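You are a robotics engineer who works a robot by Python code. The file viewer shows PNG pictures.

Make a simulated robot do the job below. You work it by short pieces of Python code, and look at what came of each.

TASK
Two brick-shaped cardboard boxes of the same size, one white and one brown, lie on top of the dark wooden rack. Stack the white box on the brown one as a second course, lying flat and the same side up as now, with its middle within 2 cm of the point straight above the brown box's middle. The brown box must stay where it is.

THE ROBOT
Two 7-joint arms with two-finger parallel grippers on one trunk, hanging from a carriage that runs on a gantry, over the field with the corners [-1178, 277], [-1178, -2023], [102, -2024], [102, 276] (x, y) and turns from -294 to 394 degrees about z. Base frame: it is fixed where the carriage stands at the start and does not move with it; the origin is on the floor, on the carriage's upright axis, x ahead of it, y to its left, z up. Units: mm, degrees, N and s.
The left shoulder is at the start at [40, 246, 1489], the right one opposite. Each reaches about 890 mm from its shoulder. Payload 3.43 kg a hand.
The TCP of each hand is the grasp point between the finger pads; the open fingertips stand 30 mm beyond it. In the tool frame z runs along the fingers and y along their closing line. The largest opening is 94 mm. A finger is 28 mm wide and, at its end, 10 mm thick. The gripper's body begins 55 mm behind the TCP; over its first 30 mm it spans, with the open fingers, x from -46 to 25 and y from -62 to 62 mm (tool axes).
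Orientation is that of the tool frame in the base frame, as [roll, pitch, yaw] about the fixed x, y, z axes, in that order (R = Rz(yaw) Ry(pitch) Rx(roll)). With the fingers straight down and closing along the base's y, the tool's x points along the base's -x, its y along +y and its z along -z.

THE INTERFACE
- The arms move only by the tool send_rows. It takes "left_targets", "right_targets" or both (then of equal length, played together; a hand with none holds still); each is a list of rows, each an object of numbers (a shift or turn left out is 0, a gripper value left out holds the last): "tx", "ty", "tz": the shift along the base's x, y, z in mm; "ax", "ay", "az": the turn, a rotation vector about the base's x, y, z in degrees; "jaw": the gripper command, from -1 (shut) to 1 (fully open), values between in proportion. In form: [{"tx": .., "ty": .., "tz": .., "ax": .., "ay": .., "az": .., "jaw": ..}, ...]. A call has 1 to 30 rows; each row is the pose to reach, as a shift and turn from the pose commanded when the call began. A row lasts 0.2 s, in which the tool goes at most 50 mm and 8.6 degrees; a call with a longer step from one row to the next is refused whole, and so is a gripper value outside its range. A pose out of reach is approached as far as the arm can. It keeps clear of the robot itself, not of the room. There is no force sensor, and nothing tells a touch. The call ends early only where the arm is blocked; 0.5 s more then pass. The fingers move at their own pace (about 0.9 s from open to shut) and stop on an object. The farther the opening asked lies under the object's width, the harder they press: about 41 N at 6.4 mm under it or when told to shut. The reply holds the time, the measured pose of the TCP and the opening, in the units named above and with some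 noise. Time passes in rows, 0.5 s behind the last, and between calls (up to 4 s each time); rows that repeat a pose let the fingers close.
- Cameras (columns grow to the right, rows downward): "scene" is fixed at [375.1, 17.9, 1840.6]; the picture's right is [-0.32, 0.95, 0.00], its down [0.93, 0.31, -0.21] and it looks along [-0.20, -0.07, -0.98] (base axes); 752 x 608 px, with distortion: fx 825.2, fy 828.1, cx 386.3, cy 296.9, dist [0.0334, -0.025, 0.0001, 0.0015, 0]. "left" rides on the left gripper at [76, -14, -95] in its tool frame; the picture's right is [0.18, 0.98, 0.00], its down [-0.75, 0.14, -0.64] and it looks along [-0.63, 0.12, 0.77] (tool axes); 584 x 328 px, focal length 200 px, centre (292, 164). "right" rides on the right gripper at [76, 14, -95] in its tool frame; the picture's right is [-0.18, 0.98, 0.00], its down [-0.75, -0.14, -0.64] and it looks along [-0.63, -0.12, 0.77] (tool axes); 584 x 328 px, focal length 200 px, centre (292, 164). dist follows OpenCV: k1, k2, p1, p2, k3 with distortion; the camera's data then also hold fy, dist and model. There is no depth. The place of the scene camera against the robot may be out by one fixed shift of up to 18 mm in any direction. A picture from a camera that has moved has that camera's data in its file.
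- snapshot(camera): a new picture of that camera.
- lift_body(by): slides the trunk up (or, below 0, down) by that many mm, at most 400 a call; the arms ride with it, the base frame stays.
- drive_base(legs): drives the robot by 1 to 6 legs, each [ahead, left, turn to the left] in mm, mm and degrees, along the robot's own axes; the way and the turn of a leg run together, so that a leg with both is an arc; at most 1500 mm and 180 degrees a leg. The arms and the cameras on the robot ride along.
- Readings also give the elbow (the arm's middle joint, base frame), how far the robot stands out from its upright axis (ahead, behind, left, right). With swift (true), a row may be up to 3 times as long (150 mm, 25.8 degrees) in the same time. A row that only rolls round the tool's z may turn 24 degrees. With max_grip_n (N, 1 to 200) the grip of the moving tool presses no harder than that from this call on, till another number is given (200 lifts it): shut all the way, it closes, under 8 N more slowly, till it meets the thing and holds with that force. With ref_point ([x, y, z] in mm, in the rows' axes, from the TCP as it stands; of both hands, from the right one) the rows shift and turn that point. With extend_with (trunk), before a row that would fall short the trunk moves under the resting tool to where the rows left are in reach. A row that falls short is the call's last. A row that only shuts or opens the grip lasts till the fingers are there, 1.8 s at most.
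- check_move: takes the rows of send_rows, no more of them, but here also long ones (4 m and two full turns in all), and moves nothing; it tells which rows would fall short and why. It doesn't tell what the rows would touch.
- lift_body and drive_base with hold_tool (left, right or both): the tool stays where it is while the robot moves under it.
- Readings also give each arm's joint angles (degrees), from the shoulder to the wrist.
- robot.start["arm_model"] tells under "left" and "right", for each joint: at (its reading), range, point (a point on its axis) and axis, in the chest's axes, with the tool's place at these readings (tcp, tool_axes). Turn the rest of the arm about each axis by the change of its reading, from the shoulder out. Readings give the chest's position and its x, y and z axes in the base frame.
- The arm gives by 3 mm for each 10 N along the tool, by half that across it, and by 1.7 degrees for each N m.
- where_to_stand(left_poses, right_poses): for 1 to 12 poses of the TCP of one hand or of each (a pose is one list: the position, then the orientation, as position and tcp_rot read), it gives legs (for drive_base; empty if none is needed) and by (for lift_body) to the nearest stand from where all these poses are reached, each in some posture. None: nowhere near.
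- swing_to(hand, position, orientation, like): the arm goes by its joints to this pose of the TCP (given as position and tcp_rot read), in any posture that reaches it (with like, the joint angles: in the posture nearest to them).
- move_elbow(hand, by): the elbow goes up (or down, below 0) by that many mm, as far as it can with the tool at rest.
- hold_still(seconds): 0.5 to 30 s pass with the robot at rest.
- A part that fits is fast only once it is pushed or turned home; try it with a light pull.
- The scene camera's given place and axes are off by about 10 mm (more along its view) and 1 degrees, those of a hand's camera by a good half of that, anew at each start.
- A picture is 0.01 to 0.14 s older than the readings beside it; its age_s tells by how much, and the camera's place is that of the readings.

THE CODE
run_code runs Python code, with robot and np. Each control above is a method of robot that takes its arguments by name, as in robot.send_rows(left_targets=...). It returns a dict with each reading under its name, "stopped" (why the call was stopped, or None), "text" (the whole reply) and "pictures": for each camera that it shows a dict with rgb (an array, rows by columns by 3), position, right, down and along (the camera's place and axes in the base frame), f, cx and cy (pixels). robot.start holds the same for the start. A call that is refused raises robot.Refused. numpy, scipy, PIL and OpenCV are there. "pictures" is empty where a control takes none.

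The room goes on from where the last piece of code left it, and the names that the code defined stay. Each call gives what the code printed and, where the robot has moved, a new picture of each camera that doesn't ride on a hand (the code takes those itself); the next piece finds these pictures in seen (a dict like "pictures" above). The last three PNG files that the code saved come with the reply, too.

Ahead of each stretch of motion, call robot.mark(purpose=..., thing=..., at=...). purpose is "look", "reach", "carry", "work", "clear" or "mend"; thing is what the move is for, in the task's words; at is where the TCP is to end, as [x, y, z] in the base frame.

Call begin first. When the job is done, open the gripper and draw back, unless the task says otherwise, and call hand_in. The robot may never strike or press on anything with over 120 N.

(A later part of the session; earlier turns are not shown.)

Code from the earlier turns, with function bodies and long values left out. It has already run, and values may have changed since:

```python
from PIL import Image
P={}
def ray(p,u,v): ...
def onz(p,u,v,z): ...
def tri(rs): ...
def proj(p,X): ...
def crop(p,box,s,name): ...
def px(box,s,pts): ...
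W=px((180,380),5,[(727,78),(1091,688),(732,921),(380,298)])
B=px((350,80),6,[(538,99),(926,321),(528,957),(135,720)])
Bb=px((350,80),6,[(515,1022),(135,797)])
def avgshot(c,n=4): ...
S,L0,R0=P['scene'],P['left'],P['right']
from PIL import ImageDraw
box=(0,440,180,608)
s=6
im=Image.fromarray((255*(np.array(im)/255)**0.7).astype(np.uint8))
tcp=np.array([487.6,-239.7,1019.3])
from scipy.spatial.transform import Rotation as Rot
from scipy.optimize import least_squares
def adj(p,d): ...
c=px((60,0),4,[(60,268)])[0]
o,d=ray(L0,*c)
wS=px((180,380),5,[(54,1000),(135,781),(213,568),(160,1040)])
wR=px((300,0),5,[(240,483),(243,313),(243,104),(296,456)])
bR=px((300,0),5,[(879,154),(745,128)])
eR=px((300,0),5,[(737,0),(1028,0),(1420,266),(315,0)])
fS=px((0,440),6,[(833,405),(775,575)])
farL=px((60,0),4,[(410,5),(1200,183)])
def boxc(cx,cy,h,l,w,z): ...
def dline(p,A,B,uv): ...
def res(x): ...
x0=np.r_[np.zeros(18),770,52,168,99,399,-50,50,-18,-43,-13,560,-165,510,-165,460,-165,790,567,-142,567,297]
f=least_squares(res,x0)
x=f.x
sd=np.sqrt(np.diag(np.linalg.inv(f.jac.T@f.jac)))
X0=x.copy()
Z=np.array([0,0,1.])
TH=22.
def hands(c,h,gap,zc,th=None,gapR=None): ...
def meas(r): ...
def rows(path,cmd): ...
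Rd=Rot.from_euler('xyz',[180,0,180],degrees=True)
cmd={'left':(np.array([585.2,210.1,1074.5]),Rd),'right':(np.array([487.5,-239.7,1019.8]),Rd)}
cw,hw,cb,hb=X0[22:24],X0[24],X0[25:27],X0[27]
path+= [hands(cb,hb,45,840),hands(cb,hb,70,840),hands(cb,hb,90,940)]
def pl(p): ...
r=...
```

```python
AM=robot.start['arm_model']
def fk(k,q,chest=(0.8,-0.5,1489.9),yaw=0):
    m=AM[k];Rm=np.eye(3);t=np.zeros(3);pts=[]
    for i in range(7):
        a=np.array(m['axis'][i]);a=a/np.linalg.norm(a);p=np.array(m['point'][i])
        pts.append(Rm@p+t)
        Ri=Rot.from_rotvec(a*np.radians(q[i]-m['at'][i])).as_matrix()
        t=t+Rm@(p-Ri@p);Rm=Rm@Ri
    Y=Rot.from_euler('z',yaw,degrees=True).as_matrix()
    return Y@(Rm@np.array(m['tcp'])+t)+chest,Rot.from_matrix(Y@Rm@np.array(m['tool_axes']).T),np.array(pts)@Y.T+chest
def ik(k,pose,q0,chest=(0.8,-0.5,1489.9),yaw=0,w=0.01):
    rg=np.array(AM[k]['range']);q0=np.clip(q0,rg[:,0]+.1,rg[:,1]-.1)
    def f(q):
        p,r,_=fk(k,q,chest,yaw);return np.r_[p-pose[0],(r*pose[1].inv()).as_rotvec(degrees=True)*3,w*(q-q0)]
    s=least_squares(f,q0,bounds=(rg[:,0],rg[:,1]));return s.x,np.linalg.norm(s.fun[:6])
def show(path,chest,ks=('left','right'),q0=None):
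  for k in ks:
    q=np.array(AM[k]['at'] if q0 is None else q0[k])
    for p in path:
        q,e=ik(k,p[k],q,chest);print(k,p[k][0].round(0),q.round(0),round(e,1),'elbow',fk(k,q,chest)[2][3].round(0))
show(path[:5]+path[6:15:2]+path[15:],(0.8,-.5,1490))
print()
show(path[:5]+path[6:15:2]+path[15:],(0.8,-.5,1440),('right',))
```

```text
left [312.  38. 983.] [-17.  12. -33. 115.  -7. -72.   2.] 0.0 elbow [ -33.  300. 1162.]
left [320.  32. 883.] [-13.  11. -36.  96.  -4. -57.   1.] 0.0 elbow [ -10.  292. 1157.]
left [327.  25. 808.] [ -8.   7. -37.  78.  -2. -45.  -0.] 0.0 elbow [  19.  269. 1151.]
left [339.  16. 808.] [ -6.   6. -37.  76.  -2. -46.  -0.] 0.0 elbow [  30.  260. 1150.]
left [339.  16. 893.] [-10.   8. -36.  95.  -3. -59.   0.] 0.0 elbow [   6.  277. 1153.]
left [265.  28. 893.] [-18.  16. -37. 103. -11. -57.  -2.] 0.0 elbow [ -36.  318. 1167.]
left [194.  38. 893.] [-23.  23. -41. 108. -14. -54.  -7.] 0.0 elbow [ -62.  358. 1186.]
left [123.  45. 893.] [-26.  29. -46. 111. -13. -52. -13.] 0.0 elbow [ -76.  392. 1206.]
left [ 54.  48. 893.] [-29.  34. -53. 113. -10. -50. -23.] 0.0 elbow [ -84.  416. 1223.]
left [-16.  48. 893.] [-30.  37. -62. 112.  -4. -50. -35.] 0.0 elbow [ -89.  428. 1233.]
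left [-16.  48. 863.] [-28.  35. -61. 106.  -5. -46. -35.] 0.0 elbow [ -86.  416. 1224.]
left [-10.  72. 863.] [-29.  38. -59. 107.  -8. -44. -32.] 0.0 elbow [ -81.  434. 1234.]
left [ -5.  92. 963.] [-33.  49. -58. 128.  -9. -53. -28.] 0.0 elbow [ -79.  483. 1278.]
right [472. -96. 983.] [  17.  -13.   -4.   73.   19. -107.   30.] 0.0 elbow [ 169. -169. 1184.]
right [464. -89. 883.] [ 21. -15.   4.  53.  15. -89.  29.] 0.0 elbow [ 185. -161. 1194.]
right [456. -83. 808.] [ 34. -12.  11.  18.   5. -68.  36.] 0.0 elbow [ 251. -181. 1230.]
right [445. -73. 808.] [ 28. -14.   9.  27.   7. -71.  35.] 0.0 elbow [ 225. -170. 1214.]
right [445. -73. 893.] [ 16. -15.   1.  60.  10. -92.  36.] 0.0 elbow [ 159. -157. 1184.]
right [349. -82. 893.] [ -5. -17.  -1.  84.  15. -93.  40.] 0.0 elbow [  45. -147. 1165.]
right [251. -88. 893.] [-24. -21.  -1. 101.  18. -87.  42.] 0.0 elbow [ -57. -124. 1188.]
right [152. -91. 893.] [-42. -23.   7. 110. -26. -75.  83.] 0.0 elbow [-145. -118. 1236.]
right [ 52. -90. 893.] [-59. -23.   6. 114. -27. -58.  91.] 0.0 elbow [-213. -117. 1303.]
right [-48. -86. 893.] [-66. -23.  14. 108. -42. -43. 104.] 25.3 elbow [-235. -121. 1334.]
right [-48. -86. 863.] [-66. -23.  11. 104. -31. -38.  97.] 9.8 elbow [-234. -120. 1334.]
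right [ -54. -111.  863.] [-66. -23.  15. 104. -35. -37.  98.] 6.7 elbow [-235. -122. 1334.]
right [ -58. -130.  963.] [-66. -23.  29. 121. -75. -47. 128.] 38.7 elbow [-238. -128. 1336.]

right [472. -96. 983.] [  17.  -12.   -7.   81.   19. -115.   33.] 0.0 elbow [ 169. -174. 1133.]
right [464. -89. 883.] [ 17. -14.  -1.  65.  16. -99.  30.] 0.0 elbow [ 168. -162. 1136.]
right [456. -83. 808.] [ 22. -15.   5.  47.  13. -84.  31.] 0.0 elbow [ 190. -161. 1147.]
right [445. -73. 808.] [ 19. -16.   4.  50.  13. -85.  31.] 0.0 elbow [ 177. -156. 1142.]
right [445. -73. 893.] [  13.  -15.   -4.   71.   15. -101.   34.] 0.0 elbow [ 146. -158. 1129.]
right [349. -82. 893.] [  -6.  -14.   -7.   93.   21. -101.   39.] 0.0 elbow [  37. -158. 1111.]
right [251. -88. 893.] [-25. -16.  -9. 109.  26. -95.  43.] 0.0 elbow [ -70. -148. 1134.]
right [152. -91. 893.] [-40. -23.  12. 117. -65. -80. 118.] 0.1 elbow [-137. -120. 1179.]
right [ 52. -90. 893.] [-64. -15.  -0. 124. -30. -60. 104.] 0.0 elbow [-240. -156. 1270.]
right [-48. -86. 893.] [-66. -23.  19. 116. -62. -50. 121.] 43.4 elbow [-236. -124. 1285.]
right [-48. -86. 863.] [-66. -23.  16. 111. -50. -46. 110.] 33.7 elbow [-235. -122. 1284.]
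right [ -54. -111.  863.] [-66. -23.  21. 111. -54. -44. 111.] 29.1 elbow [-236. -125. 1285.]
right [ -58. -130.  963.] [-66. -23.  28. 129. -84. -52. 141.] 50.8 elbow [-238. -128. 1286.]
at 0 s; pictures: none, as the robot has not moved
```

```python
def ss(t): t=np.clip(t,0,1);return t*t*(3-2*t)
def mix(a,b,s,sz=None,sr=None):
    sz=s if sz is None else sz; sr=s if sr is None else sr
    p=a[0]+(b[0]-a[0])*np.array([s,s,sz])
    return (p,Rot.from_rotvec((b[1]*a[1].inv()).as_rotvec()*sr)*a[1])
pre=hands(cw,hw,75,850)
N=15;app=[]
for i in range(1,N+1):
    t=i/N
    app.append({'left':mix(cmd['left'],pre['left'],ss(t),ss((t-.25)/.75)),'right':mix(cmd['right'],pre['right'],ss(t),ss(t/.9),ss((t-.1)/.9))})
for k in('left','right'):
    pp=np.array([cmd[k][0]]+[p[k][0] for p in app]);print(k,np.linalg.norm(np.diff(pp,axis=0),axis=1))
for p in app:
    q,r=p['left'];tips=np.array([q+r.apply([a,b,30]) for a in(-14,14) for b in(-57,57)]);print(q,'tips max x',tips[:,0].max().round(),'min z',tips[:,2].min().round())
more=[hands(cw,hw,62,800),hands(cw,hw,56,785),hands(cw,hw,44,785),hands(cw,hw,44,870)]
for t in (0.25,.5,.75,1): more.append(hands(cw+(np.array([320,cb[1]])-cw)*t,hw+(hb-hw)*t,44,870))
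more.append(hands([320,cb[1]],hb,44,840));more.append(hands([320,cb[1]],hb,80,850));more.append(hands([320,cb[1]],hb,110,930))
print(robot.check_move(**rows(app+more,cmd))['text'])
show(more,(0.8,-.5,1490))
```

```text
left [ 4.1 11.5 17.8 22.9 27.7 32.9 37.2 40.  41.  40.1 37.3 32.5 25.7 16.9  6.1]
right [ 3.   8.3 12.8 16.4 19.1 20.9 21.9 21.9 21.1 19.4 16.8 13.4  9.4  5.4  1.9]
[ 581.8  207.9 1074.5] tips max x 596.0 min z 1044.0
[ 572.1  201.6 1074.5] tips max x 589.0 min z 1044.0
[ 557.2  191.9 1074.5] tips max x 576.0 min z 1043.0
[ 538.   179.4 1074.2] tips max x 561.0 min z 1042.0
[ 515.4  164.7 1067.6] tips max x 542.0 min z 1035.0
[ 490.4  148.5 1053.5] tips max x 521.0 min z 1020.0
[ 464.   131.3 1033.7] tips max x 499.0 min z 1000.0
[ 437.1  113.8 1009.8] tips max x 477.0 min z 976.0
[410.7  96.7 983.6] tips max x 454.0 min z 949.0
[385.8  80.4 956.8] tips max x 433.0 min z 923.0
[363.2  65.8 931. ] tips max x 413.0 min z 897.0
[344.   53.3 908. ] tips max x 396.0 min z 874.0
[329.   43.6 889.4] tips max x 383.0 min z 856.0
[319.4  37.3 877.1] tips max x 374.0 min z 844.0
[316.   35.1 872.6] tips max x 371.0 min z 840.0
right hand would fall short: row 21, 26 (row 21: the arm would meet the robot's body; short by 35.0 mm and 16.0 degrees; another posture of the arm reaches the last pose; with extend_with the robot looks for a place from which the rows are in reach)
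left [326.  27. 823.] [-11.   5. -33.  82.  -1. -48.  -6.] 0.0 elbow [   1.  259. 1152.]
left [331.  23. 808.] [ -9.   4. -33.  77.  -1. -46.  -6.] 0.0 elbow [  12.  252. 1151.]
left [340.  15. 808.] [ -8.   3. -34.  76.  -1. -46.  -6.] 0.0 elbow [  21.  245. 1150.]
left [340.  15. 893.] [-12.   6. -34.  95.  -1. -60.  -6.] 0.0 elbow [  -5.  262. 1153.]
left [336.  30. 893.] [-13.   5. -25.  95. -21. -60. -10.] 0.0 elbow [  -6.  263. 1153.]
left [335.  41. 893.] [-10.   4. -18.  92. -41. -62. -14.] 0.0 elbow [  11.  260. 1151.]
left [335.  47. 893.] [ -5.   4. -14.  87. -58. -62. -16.] 0.0 elbow [  42.  259. 1150.]
left [336.  47. 893.] [  2.   4. -15.  80. -71. -63. -20.] 0.0 elbow [  80.  259. 1152.]
left [336.  47. 863.] [  2.   5. -19.  75. -62. -58. -26.] 0.0 elbow [  84.  267. 1153.]
left [344.  82. 873.] [  3.   7. -14.  77. -69. -58. -24.] 0.0 elbow [  87.  281. 1155.]
left [351. 111. 953.] [ 12.  23. -30.  92. -84. -42.  10.] 0.0 elbow [ 135.  366. 1186.]
right [458. -84. 823.] [ 28. -14.   9.  31.   9. -74.  32.] 0.0 elbow [ 224. -171. 1214.]
right [453. -80. 808.] [ 32. -13.  11.  21.   7. -69.  34.] 0.0 elbow [ 243. -177. 1225.]
right [444. -73. 808.] [ 28. -14.   9.  27.   9. -71.  33.] 0.0 elbow [ 224. -168. 1214.]
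right [444. -73. 893.] [ 16. -16.   0.  60.  12. -92.  34.] 0.0 elbow [ 158. -156. 1184.]
right [412. -83. 893.] [  6. -18.   3.  73.  18. -91.  39.] 0.0 elbow [ 108. -145. 1172.]
right [377. -89. 893.] [ -2. -21.   5.  83.  24. -88.  43.] 0.0 elbow [  59. -125. 1173.]
right [341. -90. 893.] [-13. -23.  10.  93. -10. -82.  83.] 0.0 elbow [   1. -119. 1177.]
right [304. -86. 893.] [-22. -23.   7. 100. -15. -74. 101.] 0.0 elbow [ -50. -118. 1189.]
right [304. -86. 863.] [-21. -22.   9.  94. -15. -70. 101.] 0.0 elbow [ -41. -125. 1183.]
right [ 296. -121.  873.] [-21. -23.  16.  98. -24. -73. 103.] 0.0 elbow [ -44. -122. 1185.]
right [ 289. -150.  953.] [-16. -23.  28. 108. -84. -81. 154.] 5.6 elbow [ -18. -128. 1177.]
at 0 s; pictures: scene
```

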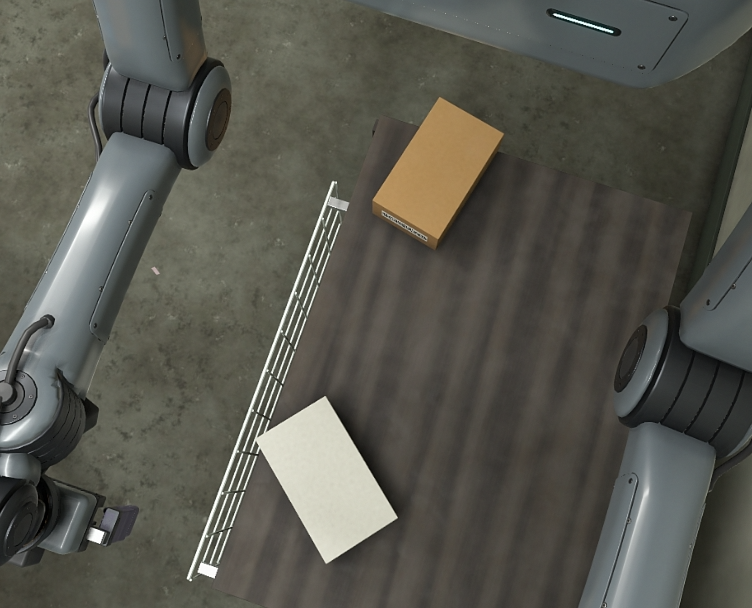

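```python
THL,THR=20.,10.
def hands(c,h,gap,zc,th=None,gapR=None):
    th=(THL,THR) if th is None else th;a=np.radians(h)
    n=np.array([-np.sin(a),np.cos(a),0]);C=np.array([c[0],c[1],zc]);out={}
    for k,s,g,t in(('left',1,gap,np.radians(th[0])),('right',-1,gap if gapR is None else gapR,np.radians(th[1]))):
        z=-s*n*np.sin(t)-Z*np.cos(t);x=n*np.cos(t)-s*Z*np.sin(t);y=np.cross(z,x)
        out[k]=(C+s*n*g-30*z+s*14*x,Rot.from_matrix(np.array([x,y,z]).T))
    return out
def plan(th,xe,n=16):
    p=[hands(cw,hw,75,850,th),hands(cw,hw,62,800,th),hands(cw,hw,56,785,th),hands(cw,hw,44,785,th),hands(cw,hw,44,825,th),hands(cw,hw,44,865,th)]
    for t in np.linspace(1/n,1,n): p.append(hands(cw+(np.array([xe,cb[1]])-cw)*t,hw+(hb-hw)*t,44,865,th))
    p+=[hands([xe,cb[1]],hb,44,840,th),hands([xe,cb[1]],hb,70,845,th),hands([xe,cb[1]],hb,90,880,th),hands([xe,cb[1]],hb,110,930,th)]
    return p
for th in((20,10),(15,15),(15,10),(12,12),(18,5),(10,8)):
  for xe in(330,220,-32):
    print(th,xe,robot.check_move(**rows(plan(th,xe),cmd))['text'][:330])
```

```text
(20, 10) 330 every row is in reach
(20, 10) 220 every row is in reach
(20, 10) -32 every row is in reach
(15, 15) 330 right hand would fall short: row 25, 26 (row 25: the arm would meet the robot's body; short by 7.0 mm and 0.0 degrees; another posture of the arm reaches the last pose; with extend_with the robot looks for a place from which the rows are in reach)
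(15, 15) 220 right hand would fall short: row 26 (row 26: the arm would meet the robot's body; short by 36.0 mm and 0.0 degrees; another posture of the arm reaches the last pose; with extend_with the robot looks for a place from which the rows are in reach)
(15, 15) -32 every row is in reach
(15, 10) 330 every row is in reach
(15, 10) 220 every row is in reach
(15, 10) -32 every row is in reach
(12, 12) 330 right hand would fall short: row 26 (row 26: the arm would meet the robot's body; short by 24.0 mm and 0.0 degrees; another posture of the arm reaches the last pose; with extend_with the robot looks for a place from which the rows are in reach)
(12, 12) 220 every row is in reach
(12, 12) -32 every row is in reach
(18, 5) 330 every row is in reach
(18, 5) 220 every row is in reach
(18, 5) -32 every row is in reach
(10, 8) 330 every row is in reach
(10, 8) 220 every row is in reach
(10, 8) -32 every row is in reach
at 0 s; pictures: scene
```

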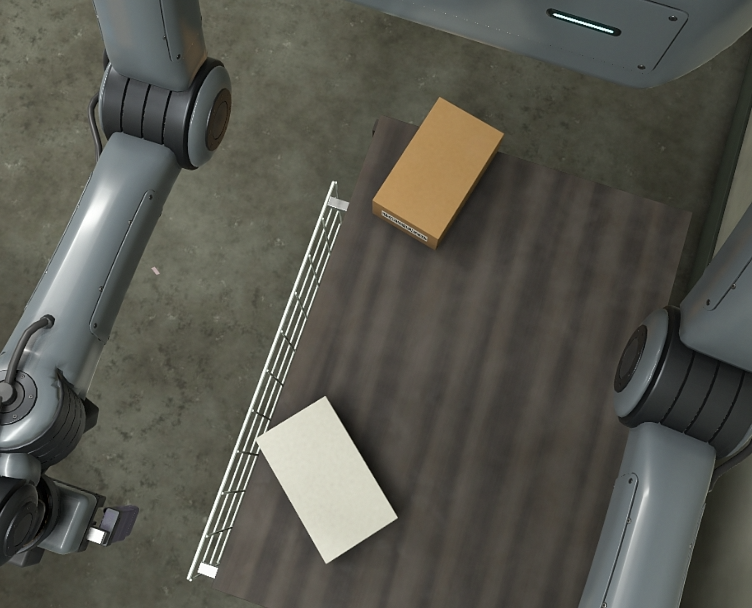

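```python
pre=hands(cw,hw,75,850)
N=15;app=[]
for i in range(1,N+1):
    t=i/N
    app.append({'left':mix(cmd['left'],pre['left'],ss(t),ss((t-.25)/.75)),'right':mix(cmd['right'],pre['right'],ss(t),ss(t/.9),ss((t-.1)/.9))})
ck=robot.check_move(**rows(app,cmd))['text'];print(ck)
def state(r):
    m=meas(r)
    for k in m: print(k,'cmd',cmd[k][0],'err',m[k][0]-cmd[k][0],'rot err',(m[k][1]*cmd[k][1].inv()).as_rotvec(degrees=True))
def go(path,**kw):
    global cmd,last
    last=robot.send_rows(**rows(path,cmd),**kw);cmd=dict(path[-1]);print(last['text']);print('stopped',last['stopped']);state(last)
    return last
if ck.startswith('every'):
    robot.mark(purpose='reach',thing='white box',at=[float(v) for v in hands(cw,hw,50,785)['right'][0]])
    r=go(app)
    P1={c:avgshot(c) for c in('scene','left','right')}
    for c in('left','right'): crop(P1[c],(0,0,584,328),3,c+'1.png')
```

```text
every row is in reach
t: 2.0
left_position: [569.6, 199.6, 1075.0]
left_tcp_rot: [-179.8, 1.2, 177.4]
left_gripper_width: 93.9
left_joint angles: [25.1, -3.4, -1.2, 80.8, -9.0, -104.9, 8.6]
left_elbow: [213.3, 225.3, 1195.2]
right_position: [485.8, -229.7, 1009.5]
right_tcp_rot: [180.0, 0.0, 179.7]
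right_gripper_width: 94.2
right_joint angles: [9.7, -2.4, 2.7, 91.6, -14.4, -101.5, 12.2]
right_elbow: [128.5, -233.3, 1158.8]
left joints allow a turn about the tool's z of: [0.0, -230.0]
right joints allow a turn about the tool's z of: [220.0, -230.0]
trunk travel left (down, up): [-722.0, 59.0]
robot x, y, heading: [3.9, -2.6, 0.0]
stands out: [615.0, 94.0, 307.0, 306.0]
chest position: [0.5, -0.5, 1489.6]
chest axes: [[1.0, 0.0, -0.0005], [0.0, 1.0, 0.0], [0.0005, 0.0, 1.0]]
stopped in row 4 (left hand): the arm was blocked (arm near the robot's body); the commanded pose is now the measured one
stopped stopped in row 4 (left hand): the arm was blocked (arm near the robot's body); the commanded pose is now the measured one
left cmd [316.6  34.5 873.4] err [253.  165.1 201.6] rot err [ 6.8 17.9 37.1]
right cmd [463.9 -89.2 877.1] err [  21.9 -140.5  132.4] rot err [-3.5 -9.6 39.6]
at 2 s; pictures: scene, left1.png, right1.png
```

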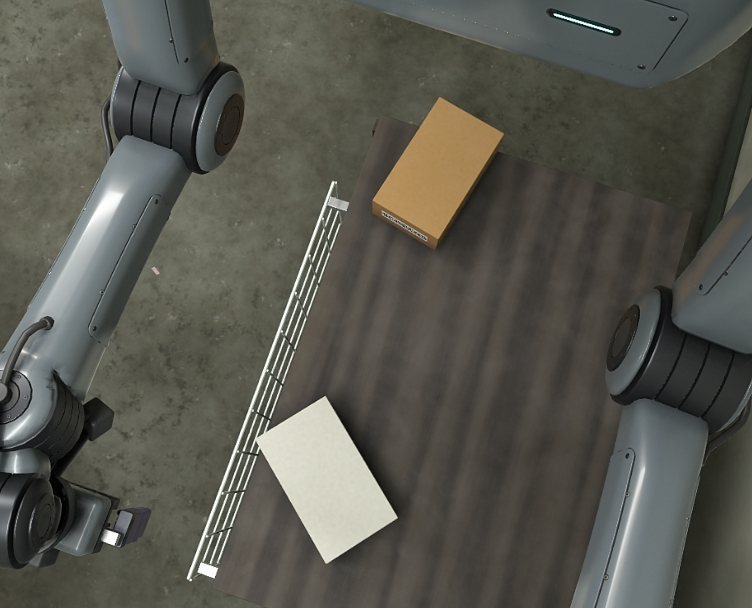

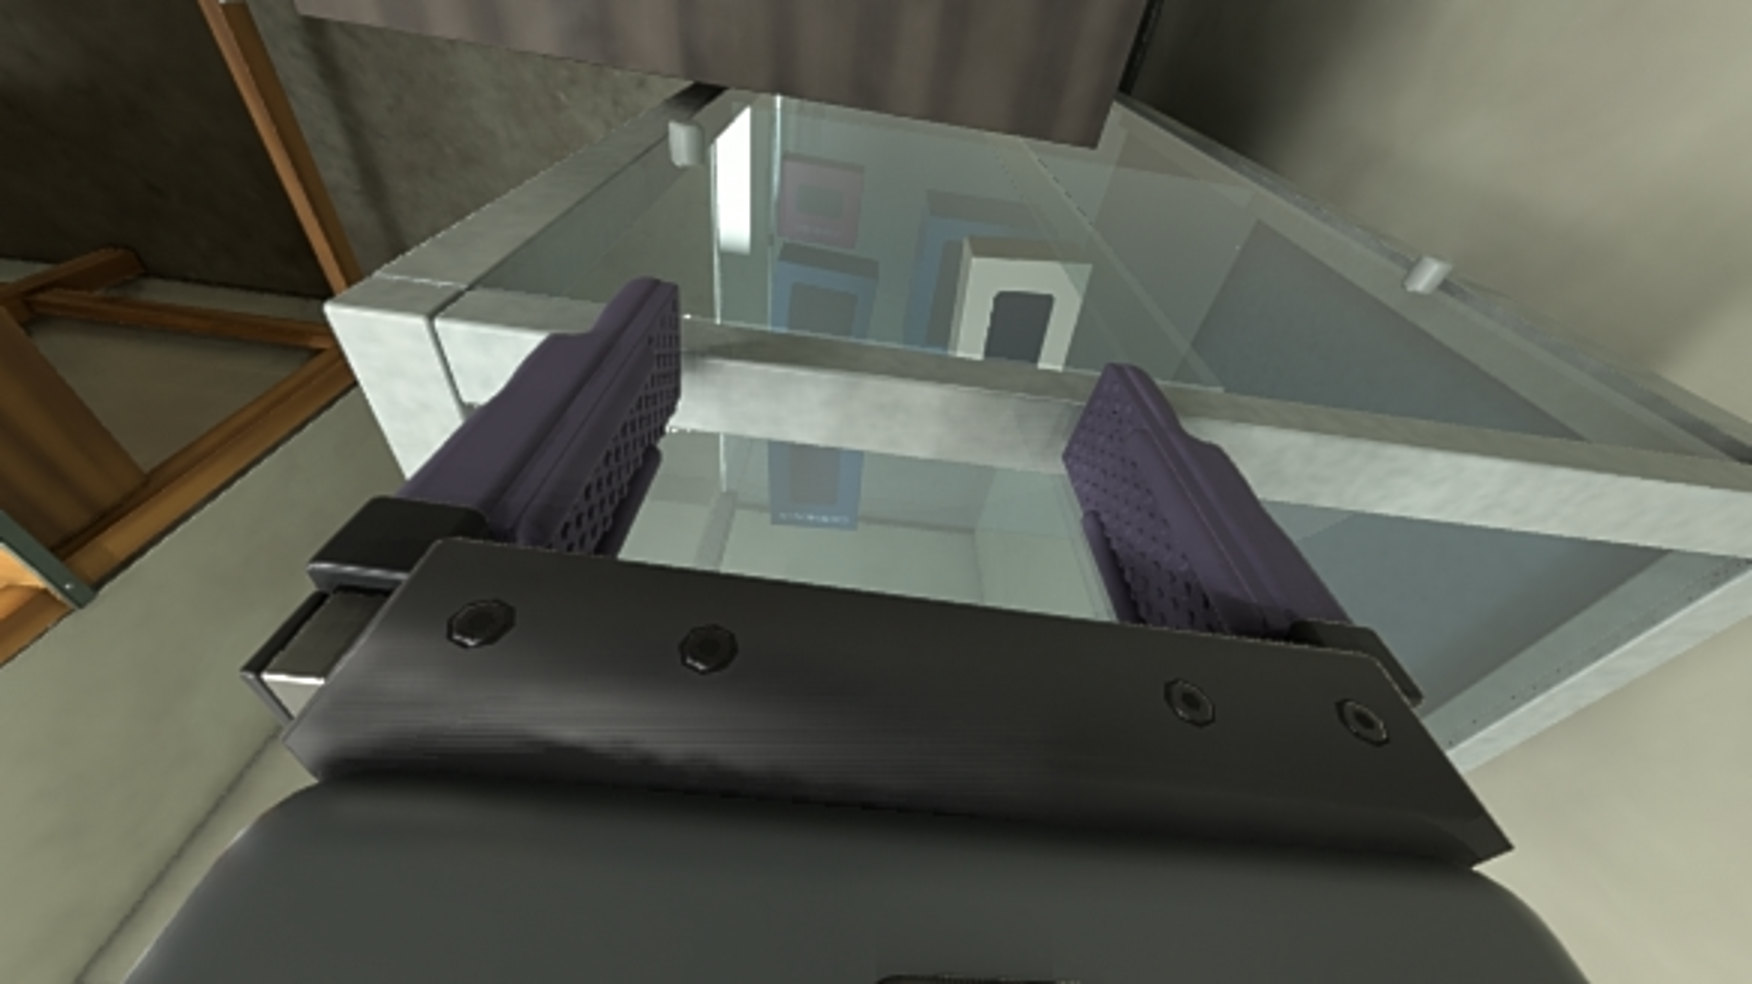

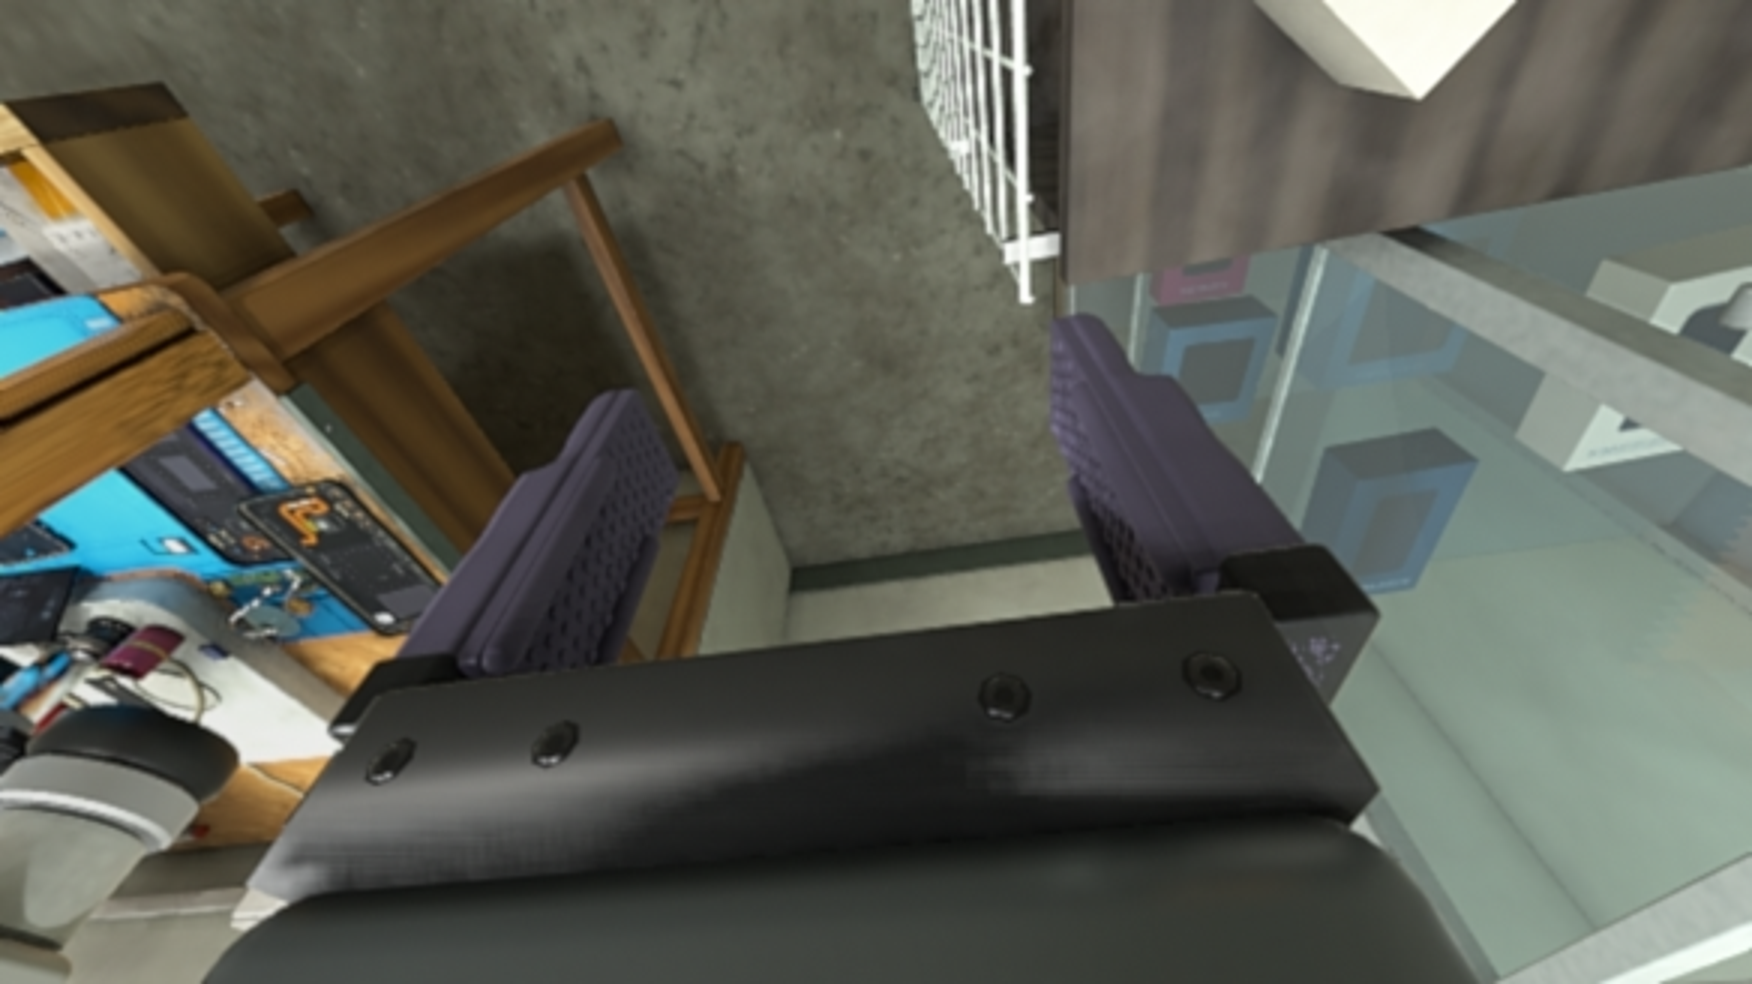

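```python
cmd=meas(last)
def go(path,**kw):
    global cmd,last
    last=robot.send_rows(**rows(path,cmd),**kw)
    cmd=dict(path[-1]) if not last['stopped'] else meas(last)
    print(last['text']);print('stopped',last['stopped']);state(last)
    return last
THL,THR=22.,7.
pre=hands(cw,hw,75,850)
qn={k:np.array(last[k+'_joint angles']) for k in cmd}
qt={}
for k in cmd:
    p,r_,_=fk(k,qn[k]);print(k,'fk err',p-cmd[k][0])
    q0=qn[k].copy();q0[4]=0
    qt[k],e=ik(k,pre[k],{'left':np.array([-10,0,-25,90,-15,-60,10.]),'right':np.array([20,-12,0,50,5,-80,35.])}[k]);print(k,qt[k],e)
def frame(tilt,yaw): return Rot.from_rotvec(np.radians(tilt))*Rot.from_euler('z',yaw,degrees=True)*Rd
def split(r):
    z=r.apply([0,0,1]);ax=np.cross(-Z,z);a=np.degrees(np.arcsin(np.linalg.norm(ax)));t=ax/np.linalg.norm(ax)*a
    return t,(Rot.from_rotvec(np.radians(t)).inv()*r*Rd.inv()).as_rotvec(degrees=True)[2]
N=15;app=[]
for i in range(1,N+1):
    t=i/N;o={}
    for k in cmd:
        t0,y0=split(cmd[k][1]);t1,y1=split(pre[k][1])
        if k=='left': s=np.array([ss(t),ss(t),ss((t-.2)/.8)]);st=np.array([ss((t-.2)/.8),ss(t/.55),0]);sy=ss((t-.3)/.7)
        else: s=np.array([ss(t),ss(t),ss(t/.75)]);st=ss((t-.3)/.7);sy=ss((t-.2)/.8)
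        o[k]=(cmd[k][0]+(pre[k][0]-cmd[k][0])*s,frame(t0+(t1-t0)*st,y0+(y1-y0)*sy))
    app.append(o)
show(app,(0.8,-.5,1490),q0=qn)
for p in app[:8]:
    q,r=p['left'];tips=np.array([q+r.apply([a,b,30]) for a in(-14,14) for b in(-57,57)]);print(q,'tips max x',tips[:,0].max().round(),'min z',tips[:,2].min().round())
for k in cmd:
    pp=[cmd[k]]+[p[k] for p in app];print(k,[(round(np.linalg.norm(a[0]-b[0])),round(np.degrees((a[1]*b[1].inv()).magnitude()),1)) for a,b in zip(pp,pp[1:])])
print(robot.check_move(**rows(app,cmd))['text'])
```

```text
left fk err [ 1.3 -0.5  1.7]
left [-12.7  11.9 -36.8  94.8  -3.9 -55.5   2.3] 0.0020632965683732426
right fk err [ 1.3 -1.1  1.8]
right [ 12.7 -10.3 -11.3  63.5  12.7 -82.1  41.2] 0.001259471089441906
left [ 566.  198. 1075.] [  24.   -3.   -2.   82.   -9. -105.    9.] 0.0 elbow [ 207.  225. 1194.]
left [ 557.  192. 1075.] [  21.   -3.   -3.   86.   -9. -104.   10.] 0.0 elbow [ 194.  224. 1187.]
left [ 543.  182. 1075.] [  18.   -3.   -4.   91.   -9. -103.   11.] 0.0 elbow [ 175.  224. 1178.]
left [ 525.  171. 1071.] [  14.   -3.   -7.   96.   -9. -101.   13.] 0.0 elbow [ 150.  226. 1168.]
left [ 504.  157. 1060.] [  8.  -2.  -9. 100.  -8. -97.  15.] 0.0 elbow [ 121.  230. 1160.]
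left [ 480.  142. 1043.] [  3.  -1. -12. 103.  -9. -93.  16.] 0.0 elbow [  91.  236. 1154.]
left [ 455.  126. 1023.] [ -1.   1. -15. 105.  -9. -87.  17.] 0.0 elbow [  62.  246. 1150.]
left [430. 109. 999.] [ -5.   4. -19. 106. -10. -82.  17.] 0.0 elbow [  39.  257. 1150.]
left [405.  93. 974.] [ -8.   6. -22. 105. -10. -77.  16.] 0.0 elbow [  22.  267. 1151.]
left [382.  78. 949.] [-10.   8. -26. 104. -10. -72.  15.] 0.0 elbow [  10.  280. 1153.]
left [360.  64. 925.] [-11.  11. -30. 102.  -9. -67.  13.] 0.0 elbow [   5.  292. 1155.]
left [342.  52. 904.] [-11.  12. -34.  99.  -8. -62.  11.] 0.0 elbow [   3.  301. 1157.]
left [328.  43. 888.] [-11.  14. -37.  97.  -7. -59.  10.] 0.0 elbow [   3.  307. 1158.]
left [319.  37. 877.] [-11.  14. -39.  95.  -6. -56.   8.] 0.0 elbow [   3.  310. 1158.]
left [316.  35. 873.] [-11.  14. -40.  95.  -6. -55.   8.] 0.0 elbow [   4.  311. 1158.]
right [ 486. -228. 1007.] [   9.   -2.    2.   91.  -14. -101.   13.] 0.0 elbow [ 127. -234. 1161.]
right [ 485. -223.  999.] [   9.   -2.    1.   90.  -14. -100.   13.] 0.0 elbow [ 125. -235. 1161.]
right [ 483. -215.  986.] [  9.  -2.  -0.  89. -14. -98.  14.] 0.0 elbow [ 124. -236. 1160.]
right [ 482. -205.  971.] [  9.  -2.  -2.  87. -13. -95.  16.] 0.0 elbow [ 122. -237. 1160.]
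right [ 480. -193.  955.] [  8.  -1.  -4.  84. -11. -93.  19.] 0.0 elbow [ 122. -237. 1160.]
right [ 478. -180.  937.] [  9.  -1.  -7.  81.  -9. -90.  22.] 0.0 elbow [ 122. -235. 1160.]
right [ 475. -166.  920.] [  9.  -2.  -9.  78.  -6. -88.  25.] 0.0 elbow [ 125. -231. 1161.]
right [ 473. -152.  905.] [ 10.  -3. -10.  74.  -3. -85.  29.] 0.0 elbow [ 128. -224. 1162.]
right [ 471. -138.  892.] [ 10.  -4. -11.  71.  -0. -84.  32.] 0.0 elbow [ 132. -216. 1164.]
right [ 469. -125.  883.] [ 11.  -6. -11.  68.   2. -82.  35.] 0.0 elbow [ 136. -208. 1166.]
right [ 467. -113.  878.] [ 12.  -7. -11.  66.   5. -82.  38.] 0.0 elbow [ 139. -200. 1168.]
right [ 465. -103.  878.] [ 12.  -8. -11.  65.   7. -82.  40.] 0.0 elbow [ 141. -193. 1169.]
right [464. -95. 878.] [ 12.  -9. -11.  64.   8. -82.  42.] 0.0 elbow [ 142. -187. 1171.]
right [463. -90. 878.] [ 13. -10. -11.  64.  10. -82.  43.] 0.0 elbow [ 143. -184. 1172.]
right [463. -88. 878.] [ 13. -10. -11.  64.  10. -82.  44.] 0.0 elbow [ 144. -182. 1172.]
[ 566.4  197.5 1075. ] tips max x 584.0 min z 1044.0
[ 557.3  191.6 1075. ] tips max x 576.0 min z 1044.0
[ 543.2  182.5 1075. ] tips max x 563.0 min z 1044.0
[ 525.1  170.7 1071. ] tips max x 546.0 min z 1039.0
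[ 503.8  156.9 1060. ] tips max x 526.0 min z 1027.0
[ 480.3  141.7 1043.4] tips max x 506.0 min z 1010.0
[ 455.4  125.5 1022.5] tips max x 485.0 min z 988.0
[430.1 109.1 998.9] tips max x 464.0 min z 964.0
left [(4, np.float64(0.6)), (11, np.float64(1.7)), (17, np.float64(2.4)), (22, np.float64(2.8)), (28, np.float64(2.9)), (33, np.float64(3.3)), (36, np.float64(3.9)), (38, np.float64(4.6)), (39, np.float64(5.1)), (38, np.float64(5.3)), (35, np.float64(5.2)), (30, np.float64(4.7)), (24, np.float64(3.9)), (15, np.float64(2.6)), (6, np.float64(1.0))]
right [(3, np.float64(0.0)), (10, np.float64(0.0)), (14, np.float64(0.0)), (18, np.float64(0.8)), (21, np.float64(2.2)), (22, np.float64(3.3)), (22, np.float64(4.1)), (21, np.float64(4.7)), (19, np.float64(5.0)), (16, np.float64(5.0)), (13, np.float64(4.7)), (10, np.float64(4.2)), (8, np.float64(3.3)), (5, np.float64(2.2)), (2, np.float64(0.8))]
every row is in reach
at 2 s; pictures: scene
```

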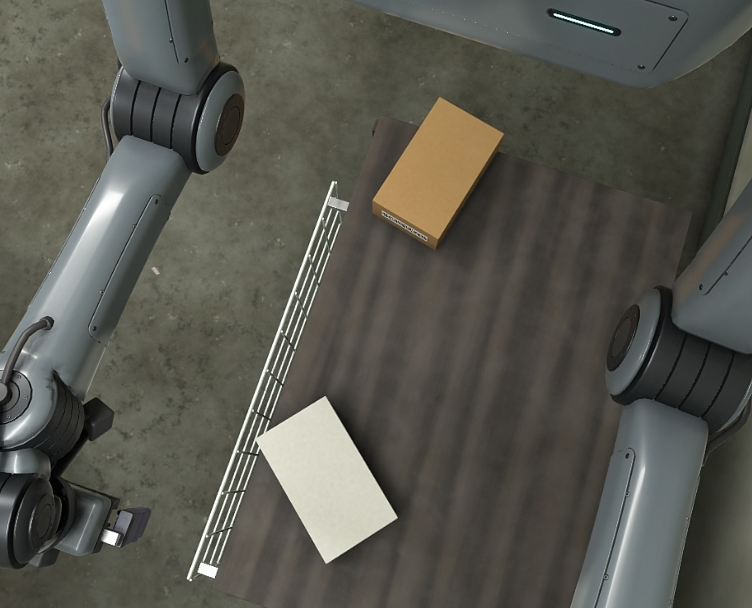

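```python
N=15;app=[]
for i in range(1,N+1):
    t=i/N;o={}
    for k in cmd:
        t0,y0=split(cmd[k][1]);t1,y1=split(pre[k][1])
        if k=='left': s=np.array([ss(t),ss((t-.13)/.87),ss((t-.2)/.8)]);st=np.array([ss((t-.25)/.75),np.sin(min(t/.45,1)*np.pi/2),0]);sy=ss((t-.3)/.7)
        else: s=np.array([ss(t),ss((t-.07)/.93),ss(t/.75)]);st=ss((t-.3)/.7);sy=ss((t-.2)/.8)
        o[k]=(cmd[k][0]+(pre[k][0]-cmd[k][0])*s,frame(t0+(t1-t0)*st,y0+(y1-y0)*sy))
    app.append(o)
show(app[:7],(0.8,-.5,1490),('left',),q0=qn)
ck=robot.check_move(**rows(app,cmd))['text'];print(ck)
if ck.startswith('every'):
    robot.mark(purpose='reach',thing='white box',at=[float(v) for v in hands(cw,hw,50,785)['right'][0]])
    r=go(app)
    P1={c:avgshot(c) for c in('scene','left','right')}
    for c in('left','right'): crop(P1[c],(0,0,584,328),3,c+'1.png')
```

```text
left [ 566.  200. 1075.] [  22.   -3.   -2.   85.   -9. -102.    9.] 0.0 elbow [ 198.  228. 1189.]
left [ 557.  200. 1075.] [  19.   -2.   -2.   89.   -9. -100.   10.] 0.0 elbow [ 179.  230. 1180.]
left [ 543.  197. 1075.] [ 15.  -2.  -4.  95.  -9. -98.  10.] 0.0 elbow [ 158.  233. 1171.]
left [ 525.  189. 1071.] [ 11.  -1.  -6.  99.  -9. -96.  12.] 0.0 elbow [ 133.  237. 1163.]
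left [ 504.  177. 1060.] [  6.   0.  -8. 103.  -9. -93.  14.] 0.0 elbow [ 107.  242. 1156.]
left [ 480.  162. 1043.] [  2.   1. -11. 105.  -9. -90.  15.] 0.0 elbow [  81.  247. 1152.]
left [ 455.  145. 1023.] [ -3.   2. -13. 107.  -9. -86.  15.] 0.0 elbow [  56.  252. 1150.]
every row is in reach
t: 5.5
left_position: [316.1, 34.6, 870.6]
left_tcp_rot: [180.0, 22.1, 140.0]
left_gripper_width: 93.9
left_joint angles: [-10.6, 14.2, -39.7, 94.6, -5.2, -55.1, 7.1]
left_elbow: [3.3, 308.3, 1157.5]
right_position: [464.9, -88.3, 876.7]
right_tcp_rot: [-179.9, -7.0, 140.0]
right_gripper_width: 94.2
right_joint angles: [13.2, -10.0, -11.3, 63.1, 10.4, -82.3, 43.4]
right_elbow: [146.0, -181.8, 1172.1]
left joints allow a turn about the tool's z of: [290.0, -70.0]
right joints allow a turn about the tool's z of: [0.0, -360.0]
trunk travel left (down, up): [-722.0, 59.0]
robot x, y, heading: [3.9, -2.6, 0.0]
stands out: [527.0, 94.0, 387.0, 313.0]
chest position: [0.8, -0.5, 1489.6]
chest axes: [[1.0, 0.0, 0.0], [0.0, 1.0, 0.0], [0.0, 0.0, 1.0]]
stopped None
left cmd [316.   35.1 872.6] err [ 0.1 -0.5 -2. ] rot err [-0.1 -0.1  0. ]
right cmd [462.8 -88.3 878.1] err [ 2.1  0.  -1.4] rot err [-0.1  0.1  0.1]
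at 5 s; pictures: scene, left1.png, right1.png
```

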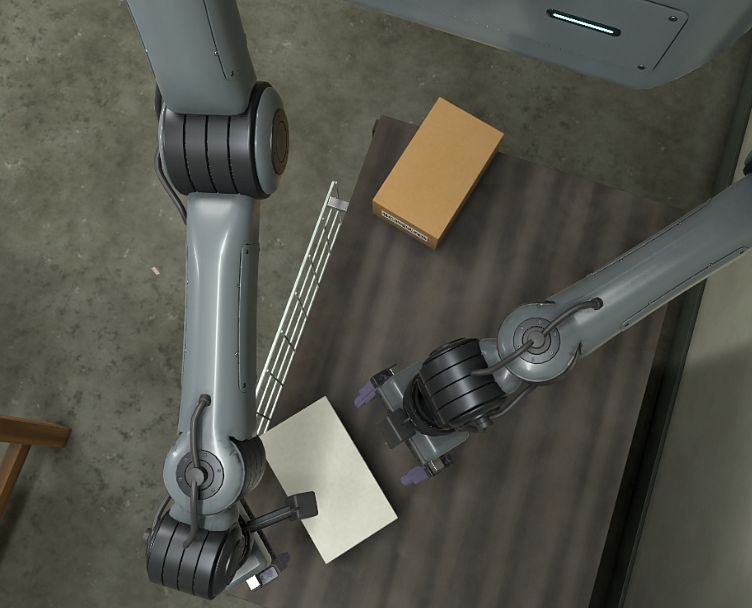

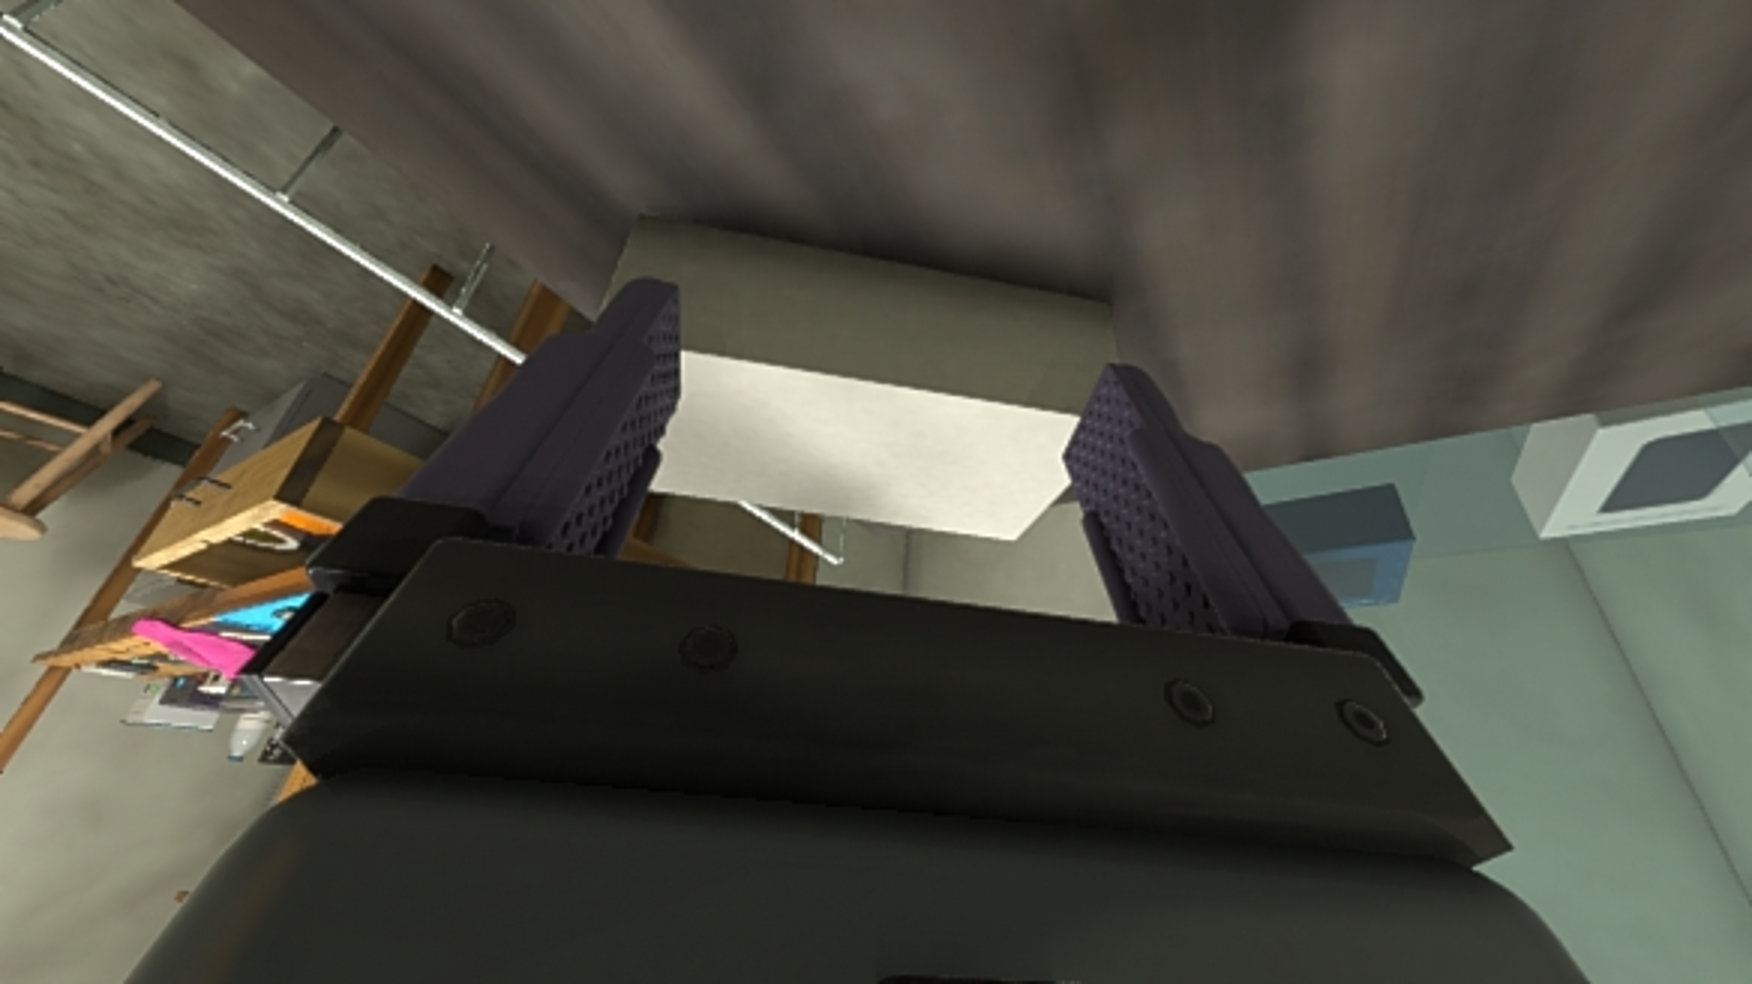

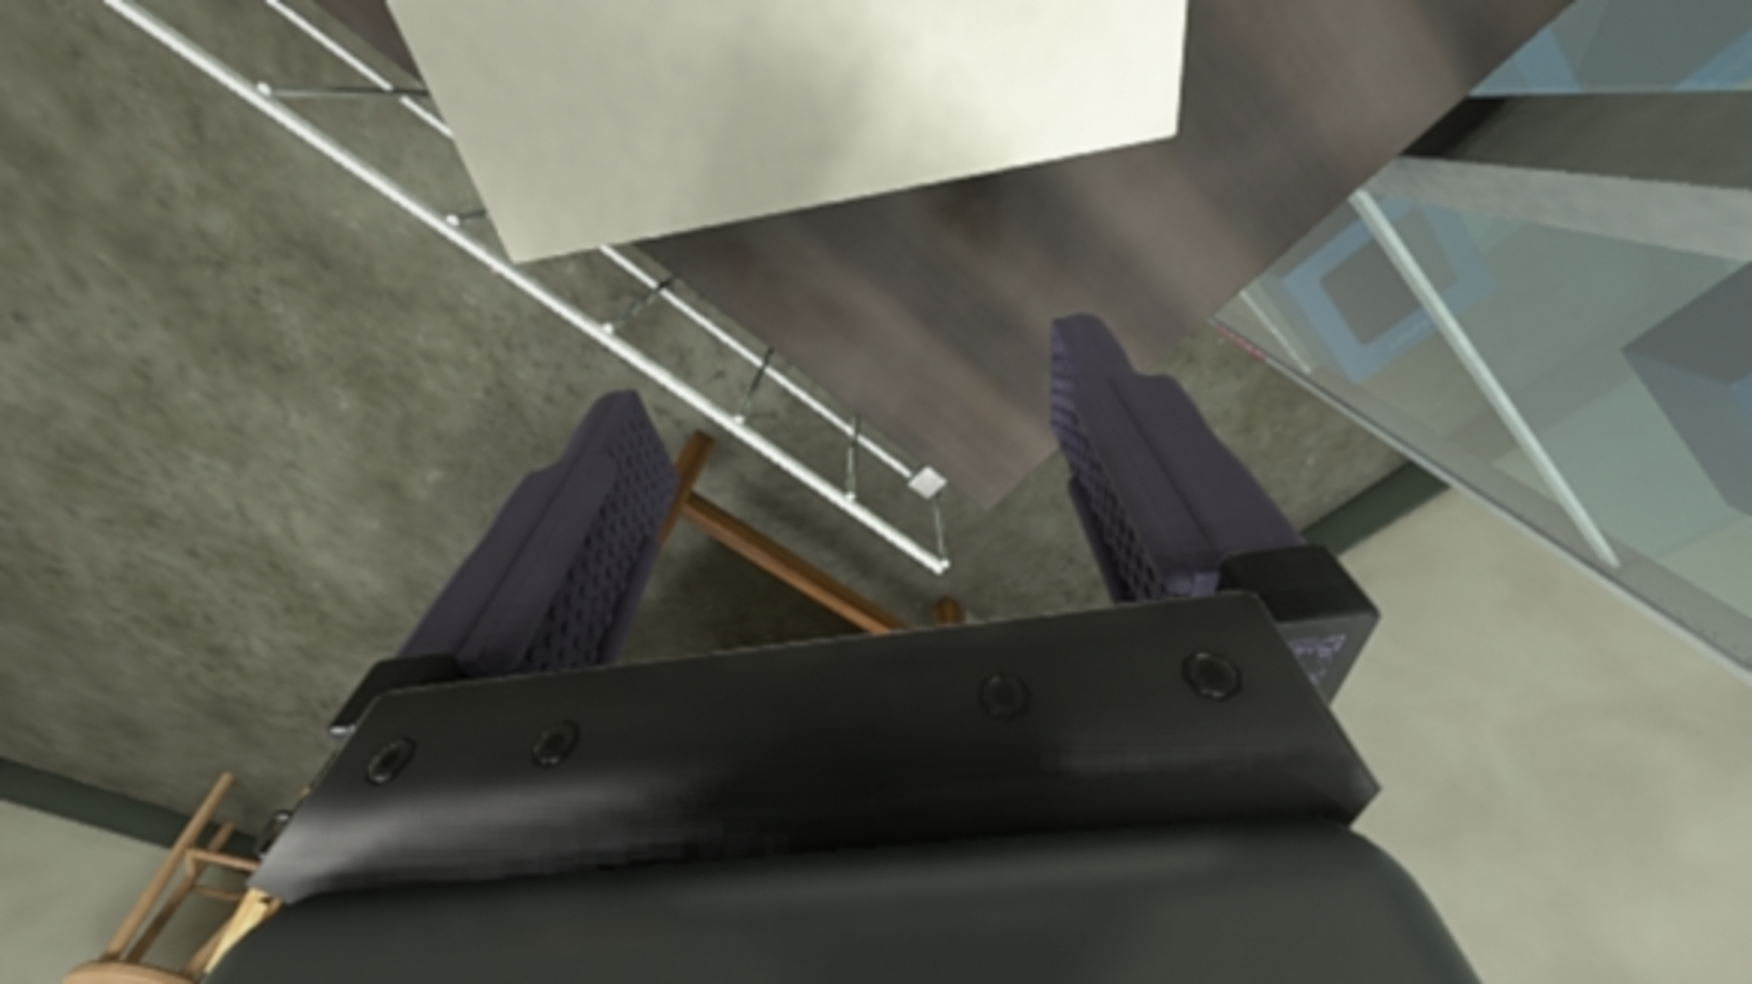

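```python
def rr(tx=0,ty=0,tz=0,a=(0,0,0)): return dict(tx=tx,ty=ty,tz=tz,ax=float(a[0]),ay=float(a[1]),az=float(a[2]))
zt=cmd['right'][1].apply([0,0,1])
print('roll+',robot.check_move(right_targets=[rr(a=zt*a) for a in range(4,84,4)])['text'])
print('roll-',robot.check_move(right_targets=[rr(a=-zt*a) for a in range(4,84,4)])['text'])
print('tilt',robot.check_move(right_targets=[rr(a=(a,0,0)) for a in range(1,25)])['text'])
print('y back',robot.check_move(right_targets=[rr(ty=a*.3,tx=-a) for a in range(15,450,15)])['text'])
zt=cmd['left'][1].apply([0,0,1])
print('Lroll-',robot.check_move(left_targets=[rr(a=-zt*a) for a in range(5,150,5)])['text'])
L1,R1,S1=P1['left'],P1['right'],P1['scene']
def over(p,pts,box,s,name,g=1.0):
    im=Image.fromarray((255*(p['rgb']/255)**g).astype(np.uint8)).crop(box); im=im.resize((im.width*s,im.height*s),Image.BICUBIC);d=ImageDraw.Draw(im)
    for X in pts:
        u,v=proj(p,X); x,y=(u+.5-box[0])*s,(v+.5-box[1])*s
        d.ellipse([x-3,y-3,x+3,y+3],fill='red')
    im.save(name)
Wc=boxc(*X0[22:25],X0[20],X0[21],X0[18]+X0[19]);W8=list(Wc)+list(Wc-[0,0,X0[19]])
def tips(p,w=47): return [p[0]+p[1].apply([a,b,30]) for a in(-14,14) for b in(-w-10,-w,w,w+10)]
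m=meas(last)
over(L1,W8+tips(m['left']),(180,50,420,200),6,'a.png',.7)
over(R1,W8+tips(m['right']),(110,0,420,200),5,'b.png',.8)
over(adj(S,X0[:6]) | {'rgb':S1['rgb']},tips(m['left'])+tips(m['right']),(220,340,470,608),5,'c.png',.8)
```

```text
roll+ every row is in reach
roll- every row is in reach
tilt every row is in reach
y back right hand would fall short: row 11, 12, 13, 14, 15, 16, 17, 18, 19, 20, 21, 22, 23, 24, 25, 26, 27, 28, 29 (row 11: the arm would meet the other arm; short by 16.0 mm and 0.0 degrees; another posture of the arm reaches the last pose; with extend_with the robot looks for a place from which the rows are in reach)
Lroll- every row is in reach
at 5 s; pictures: scene, a.png, b.png, c.png
```

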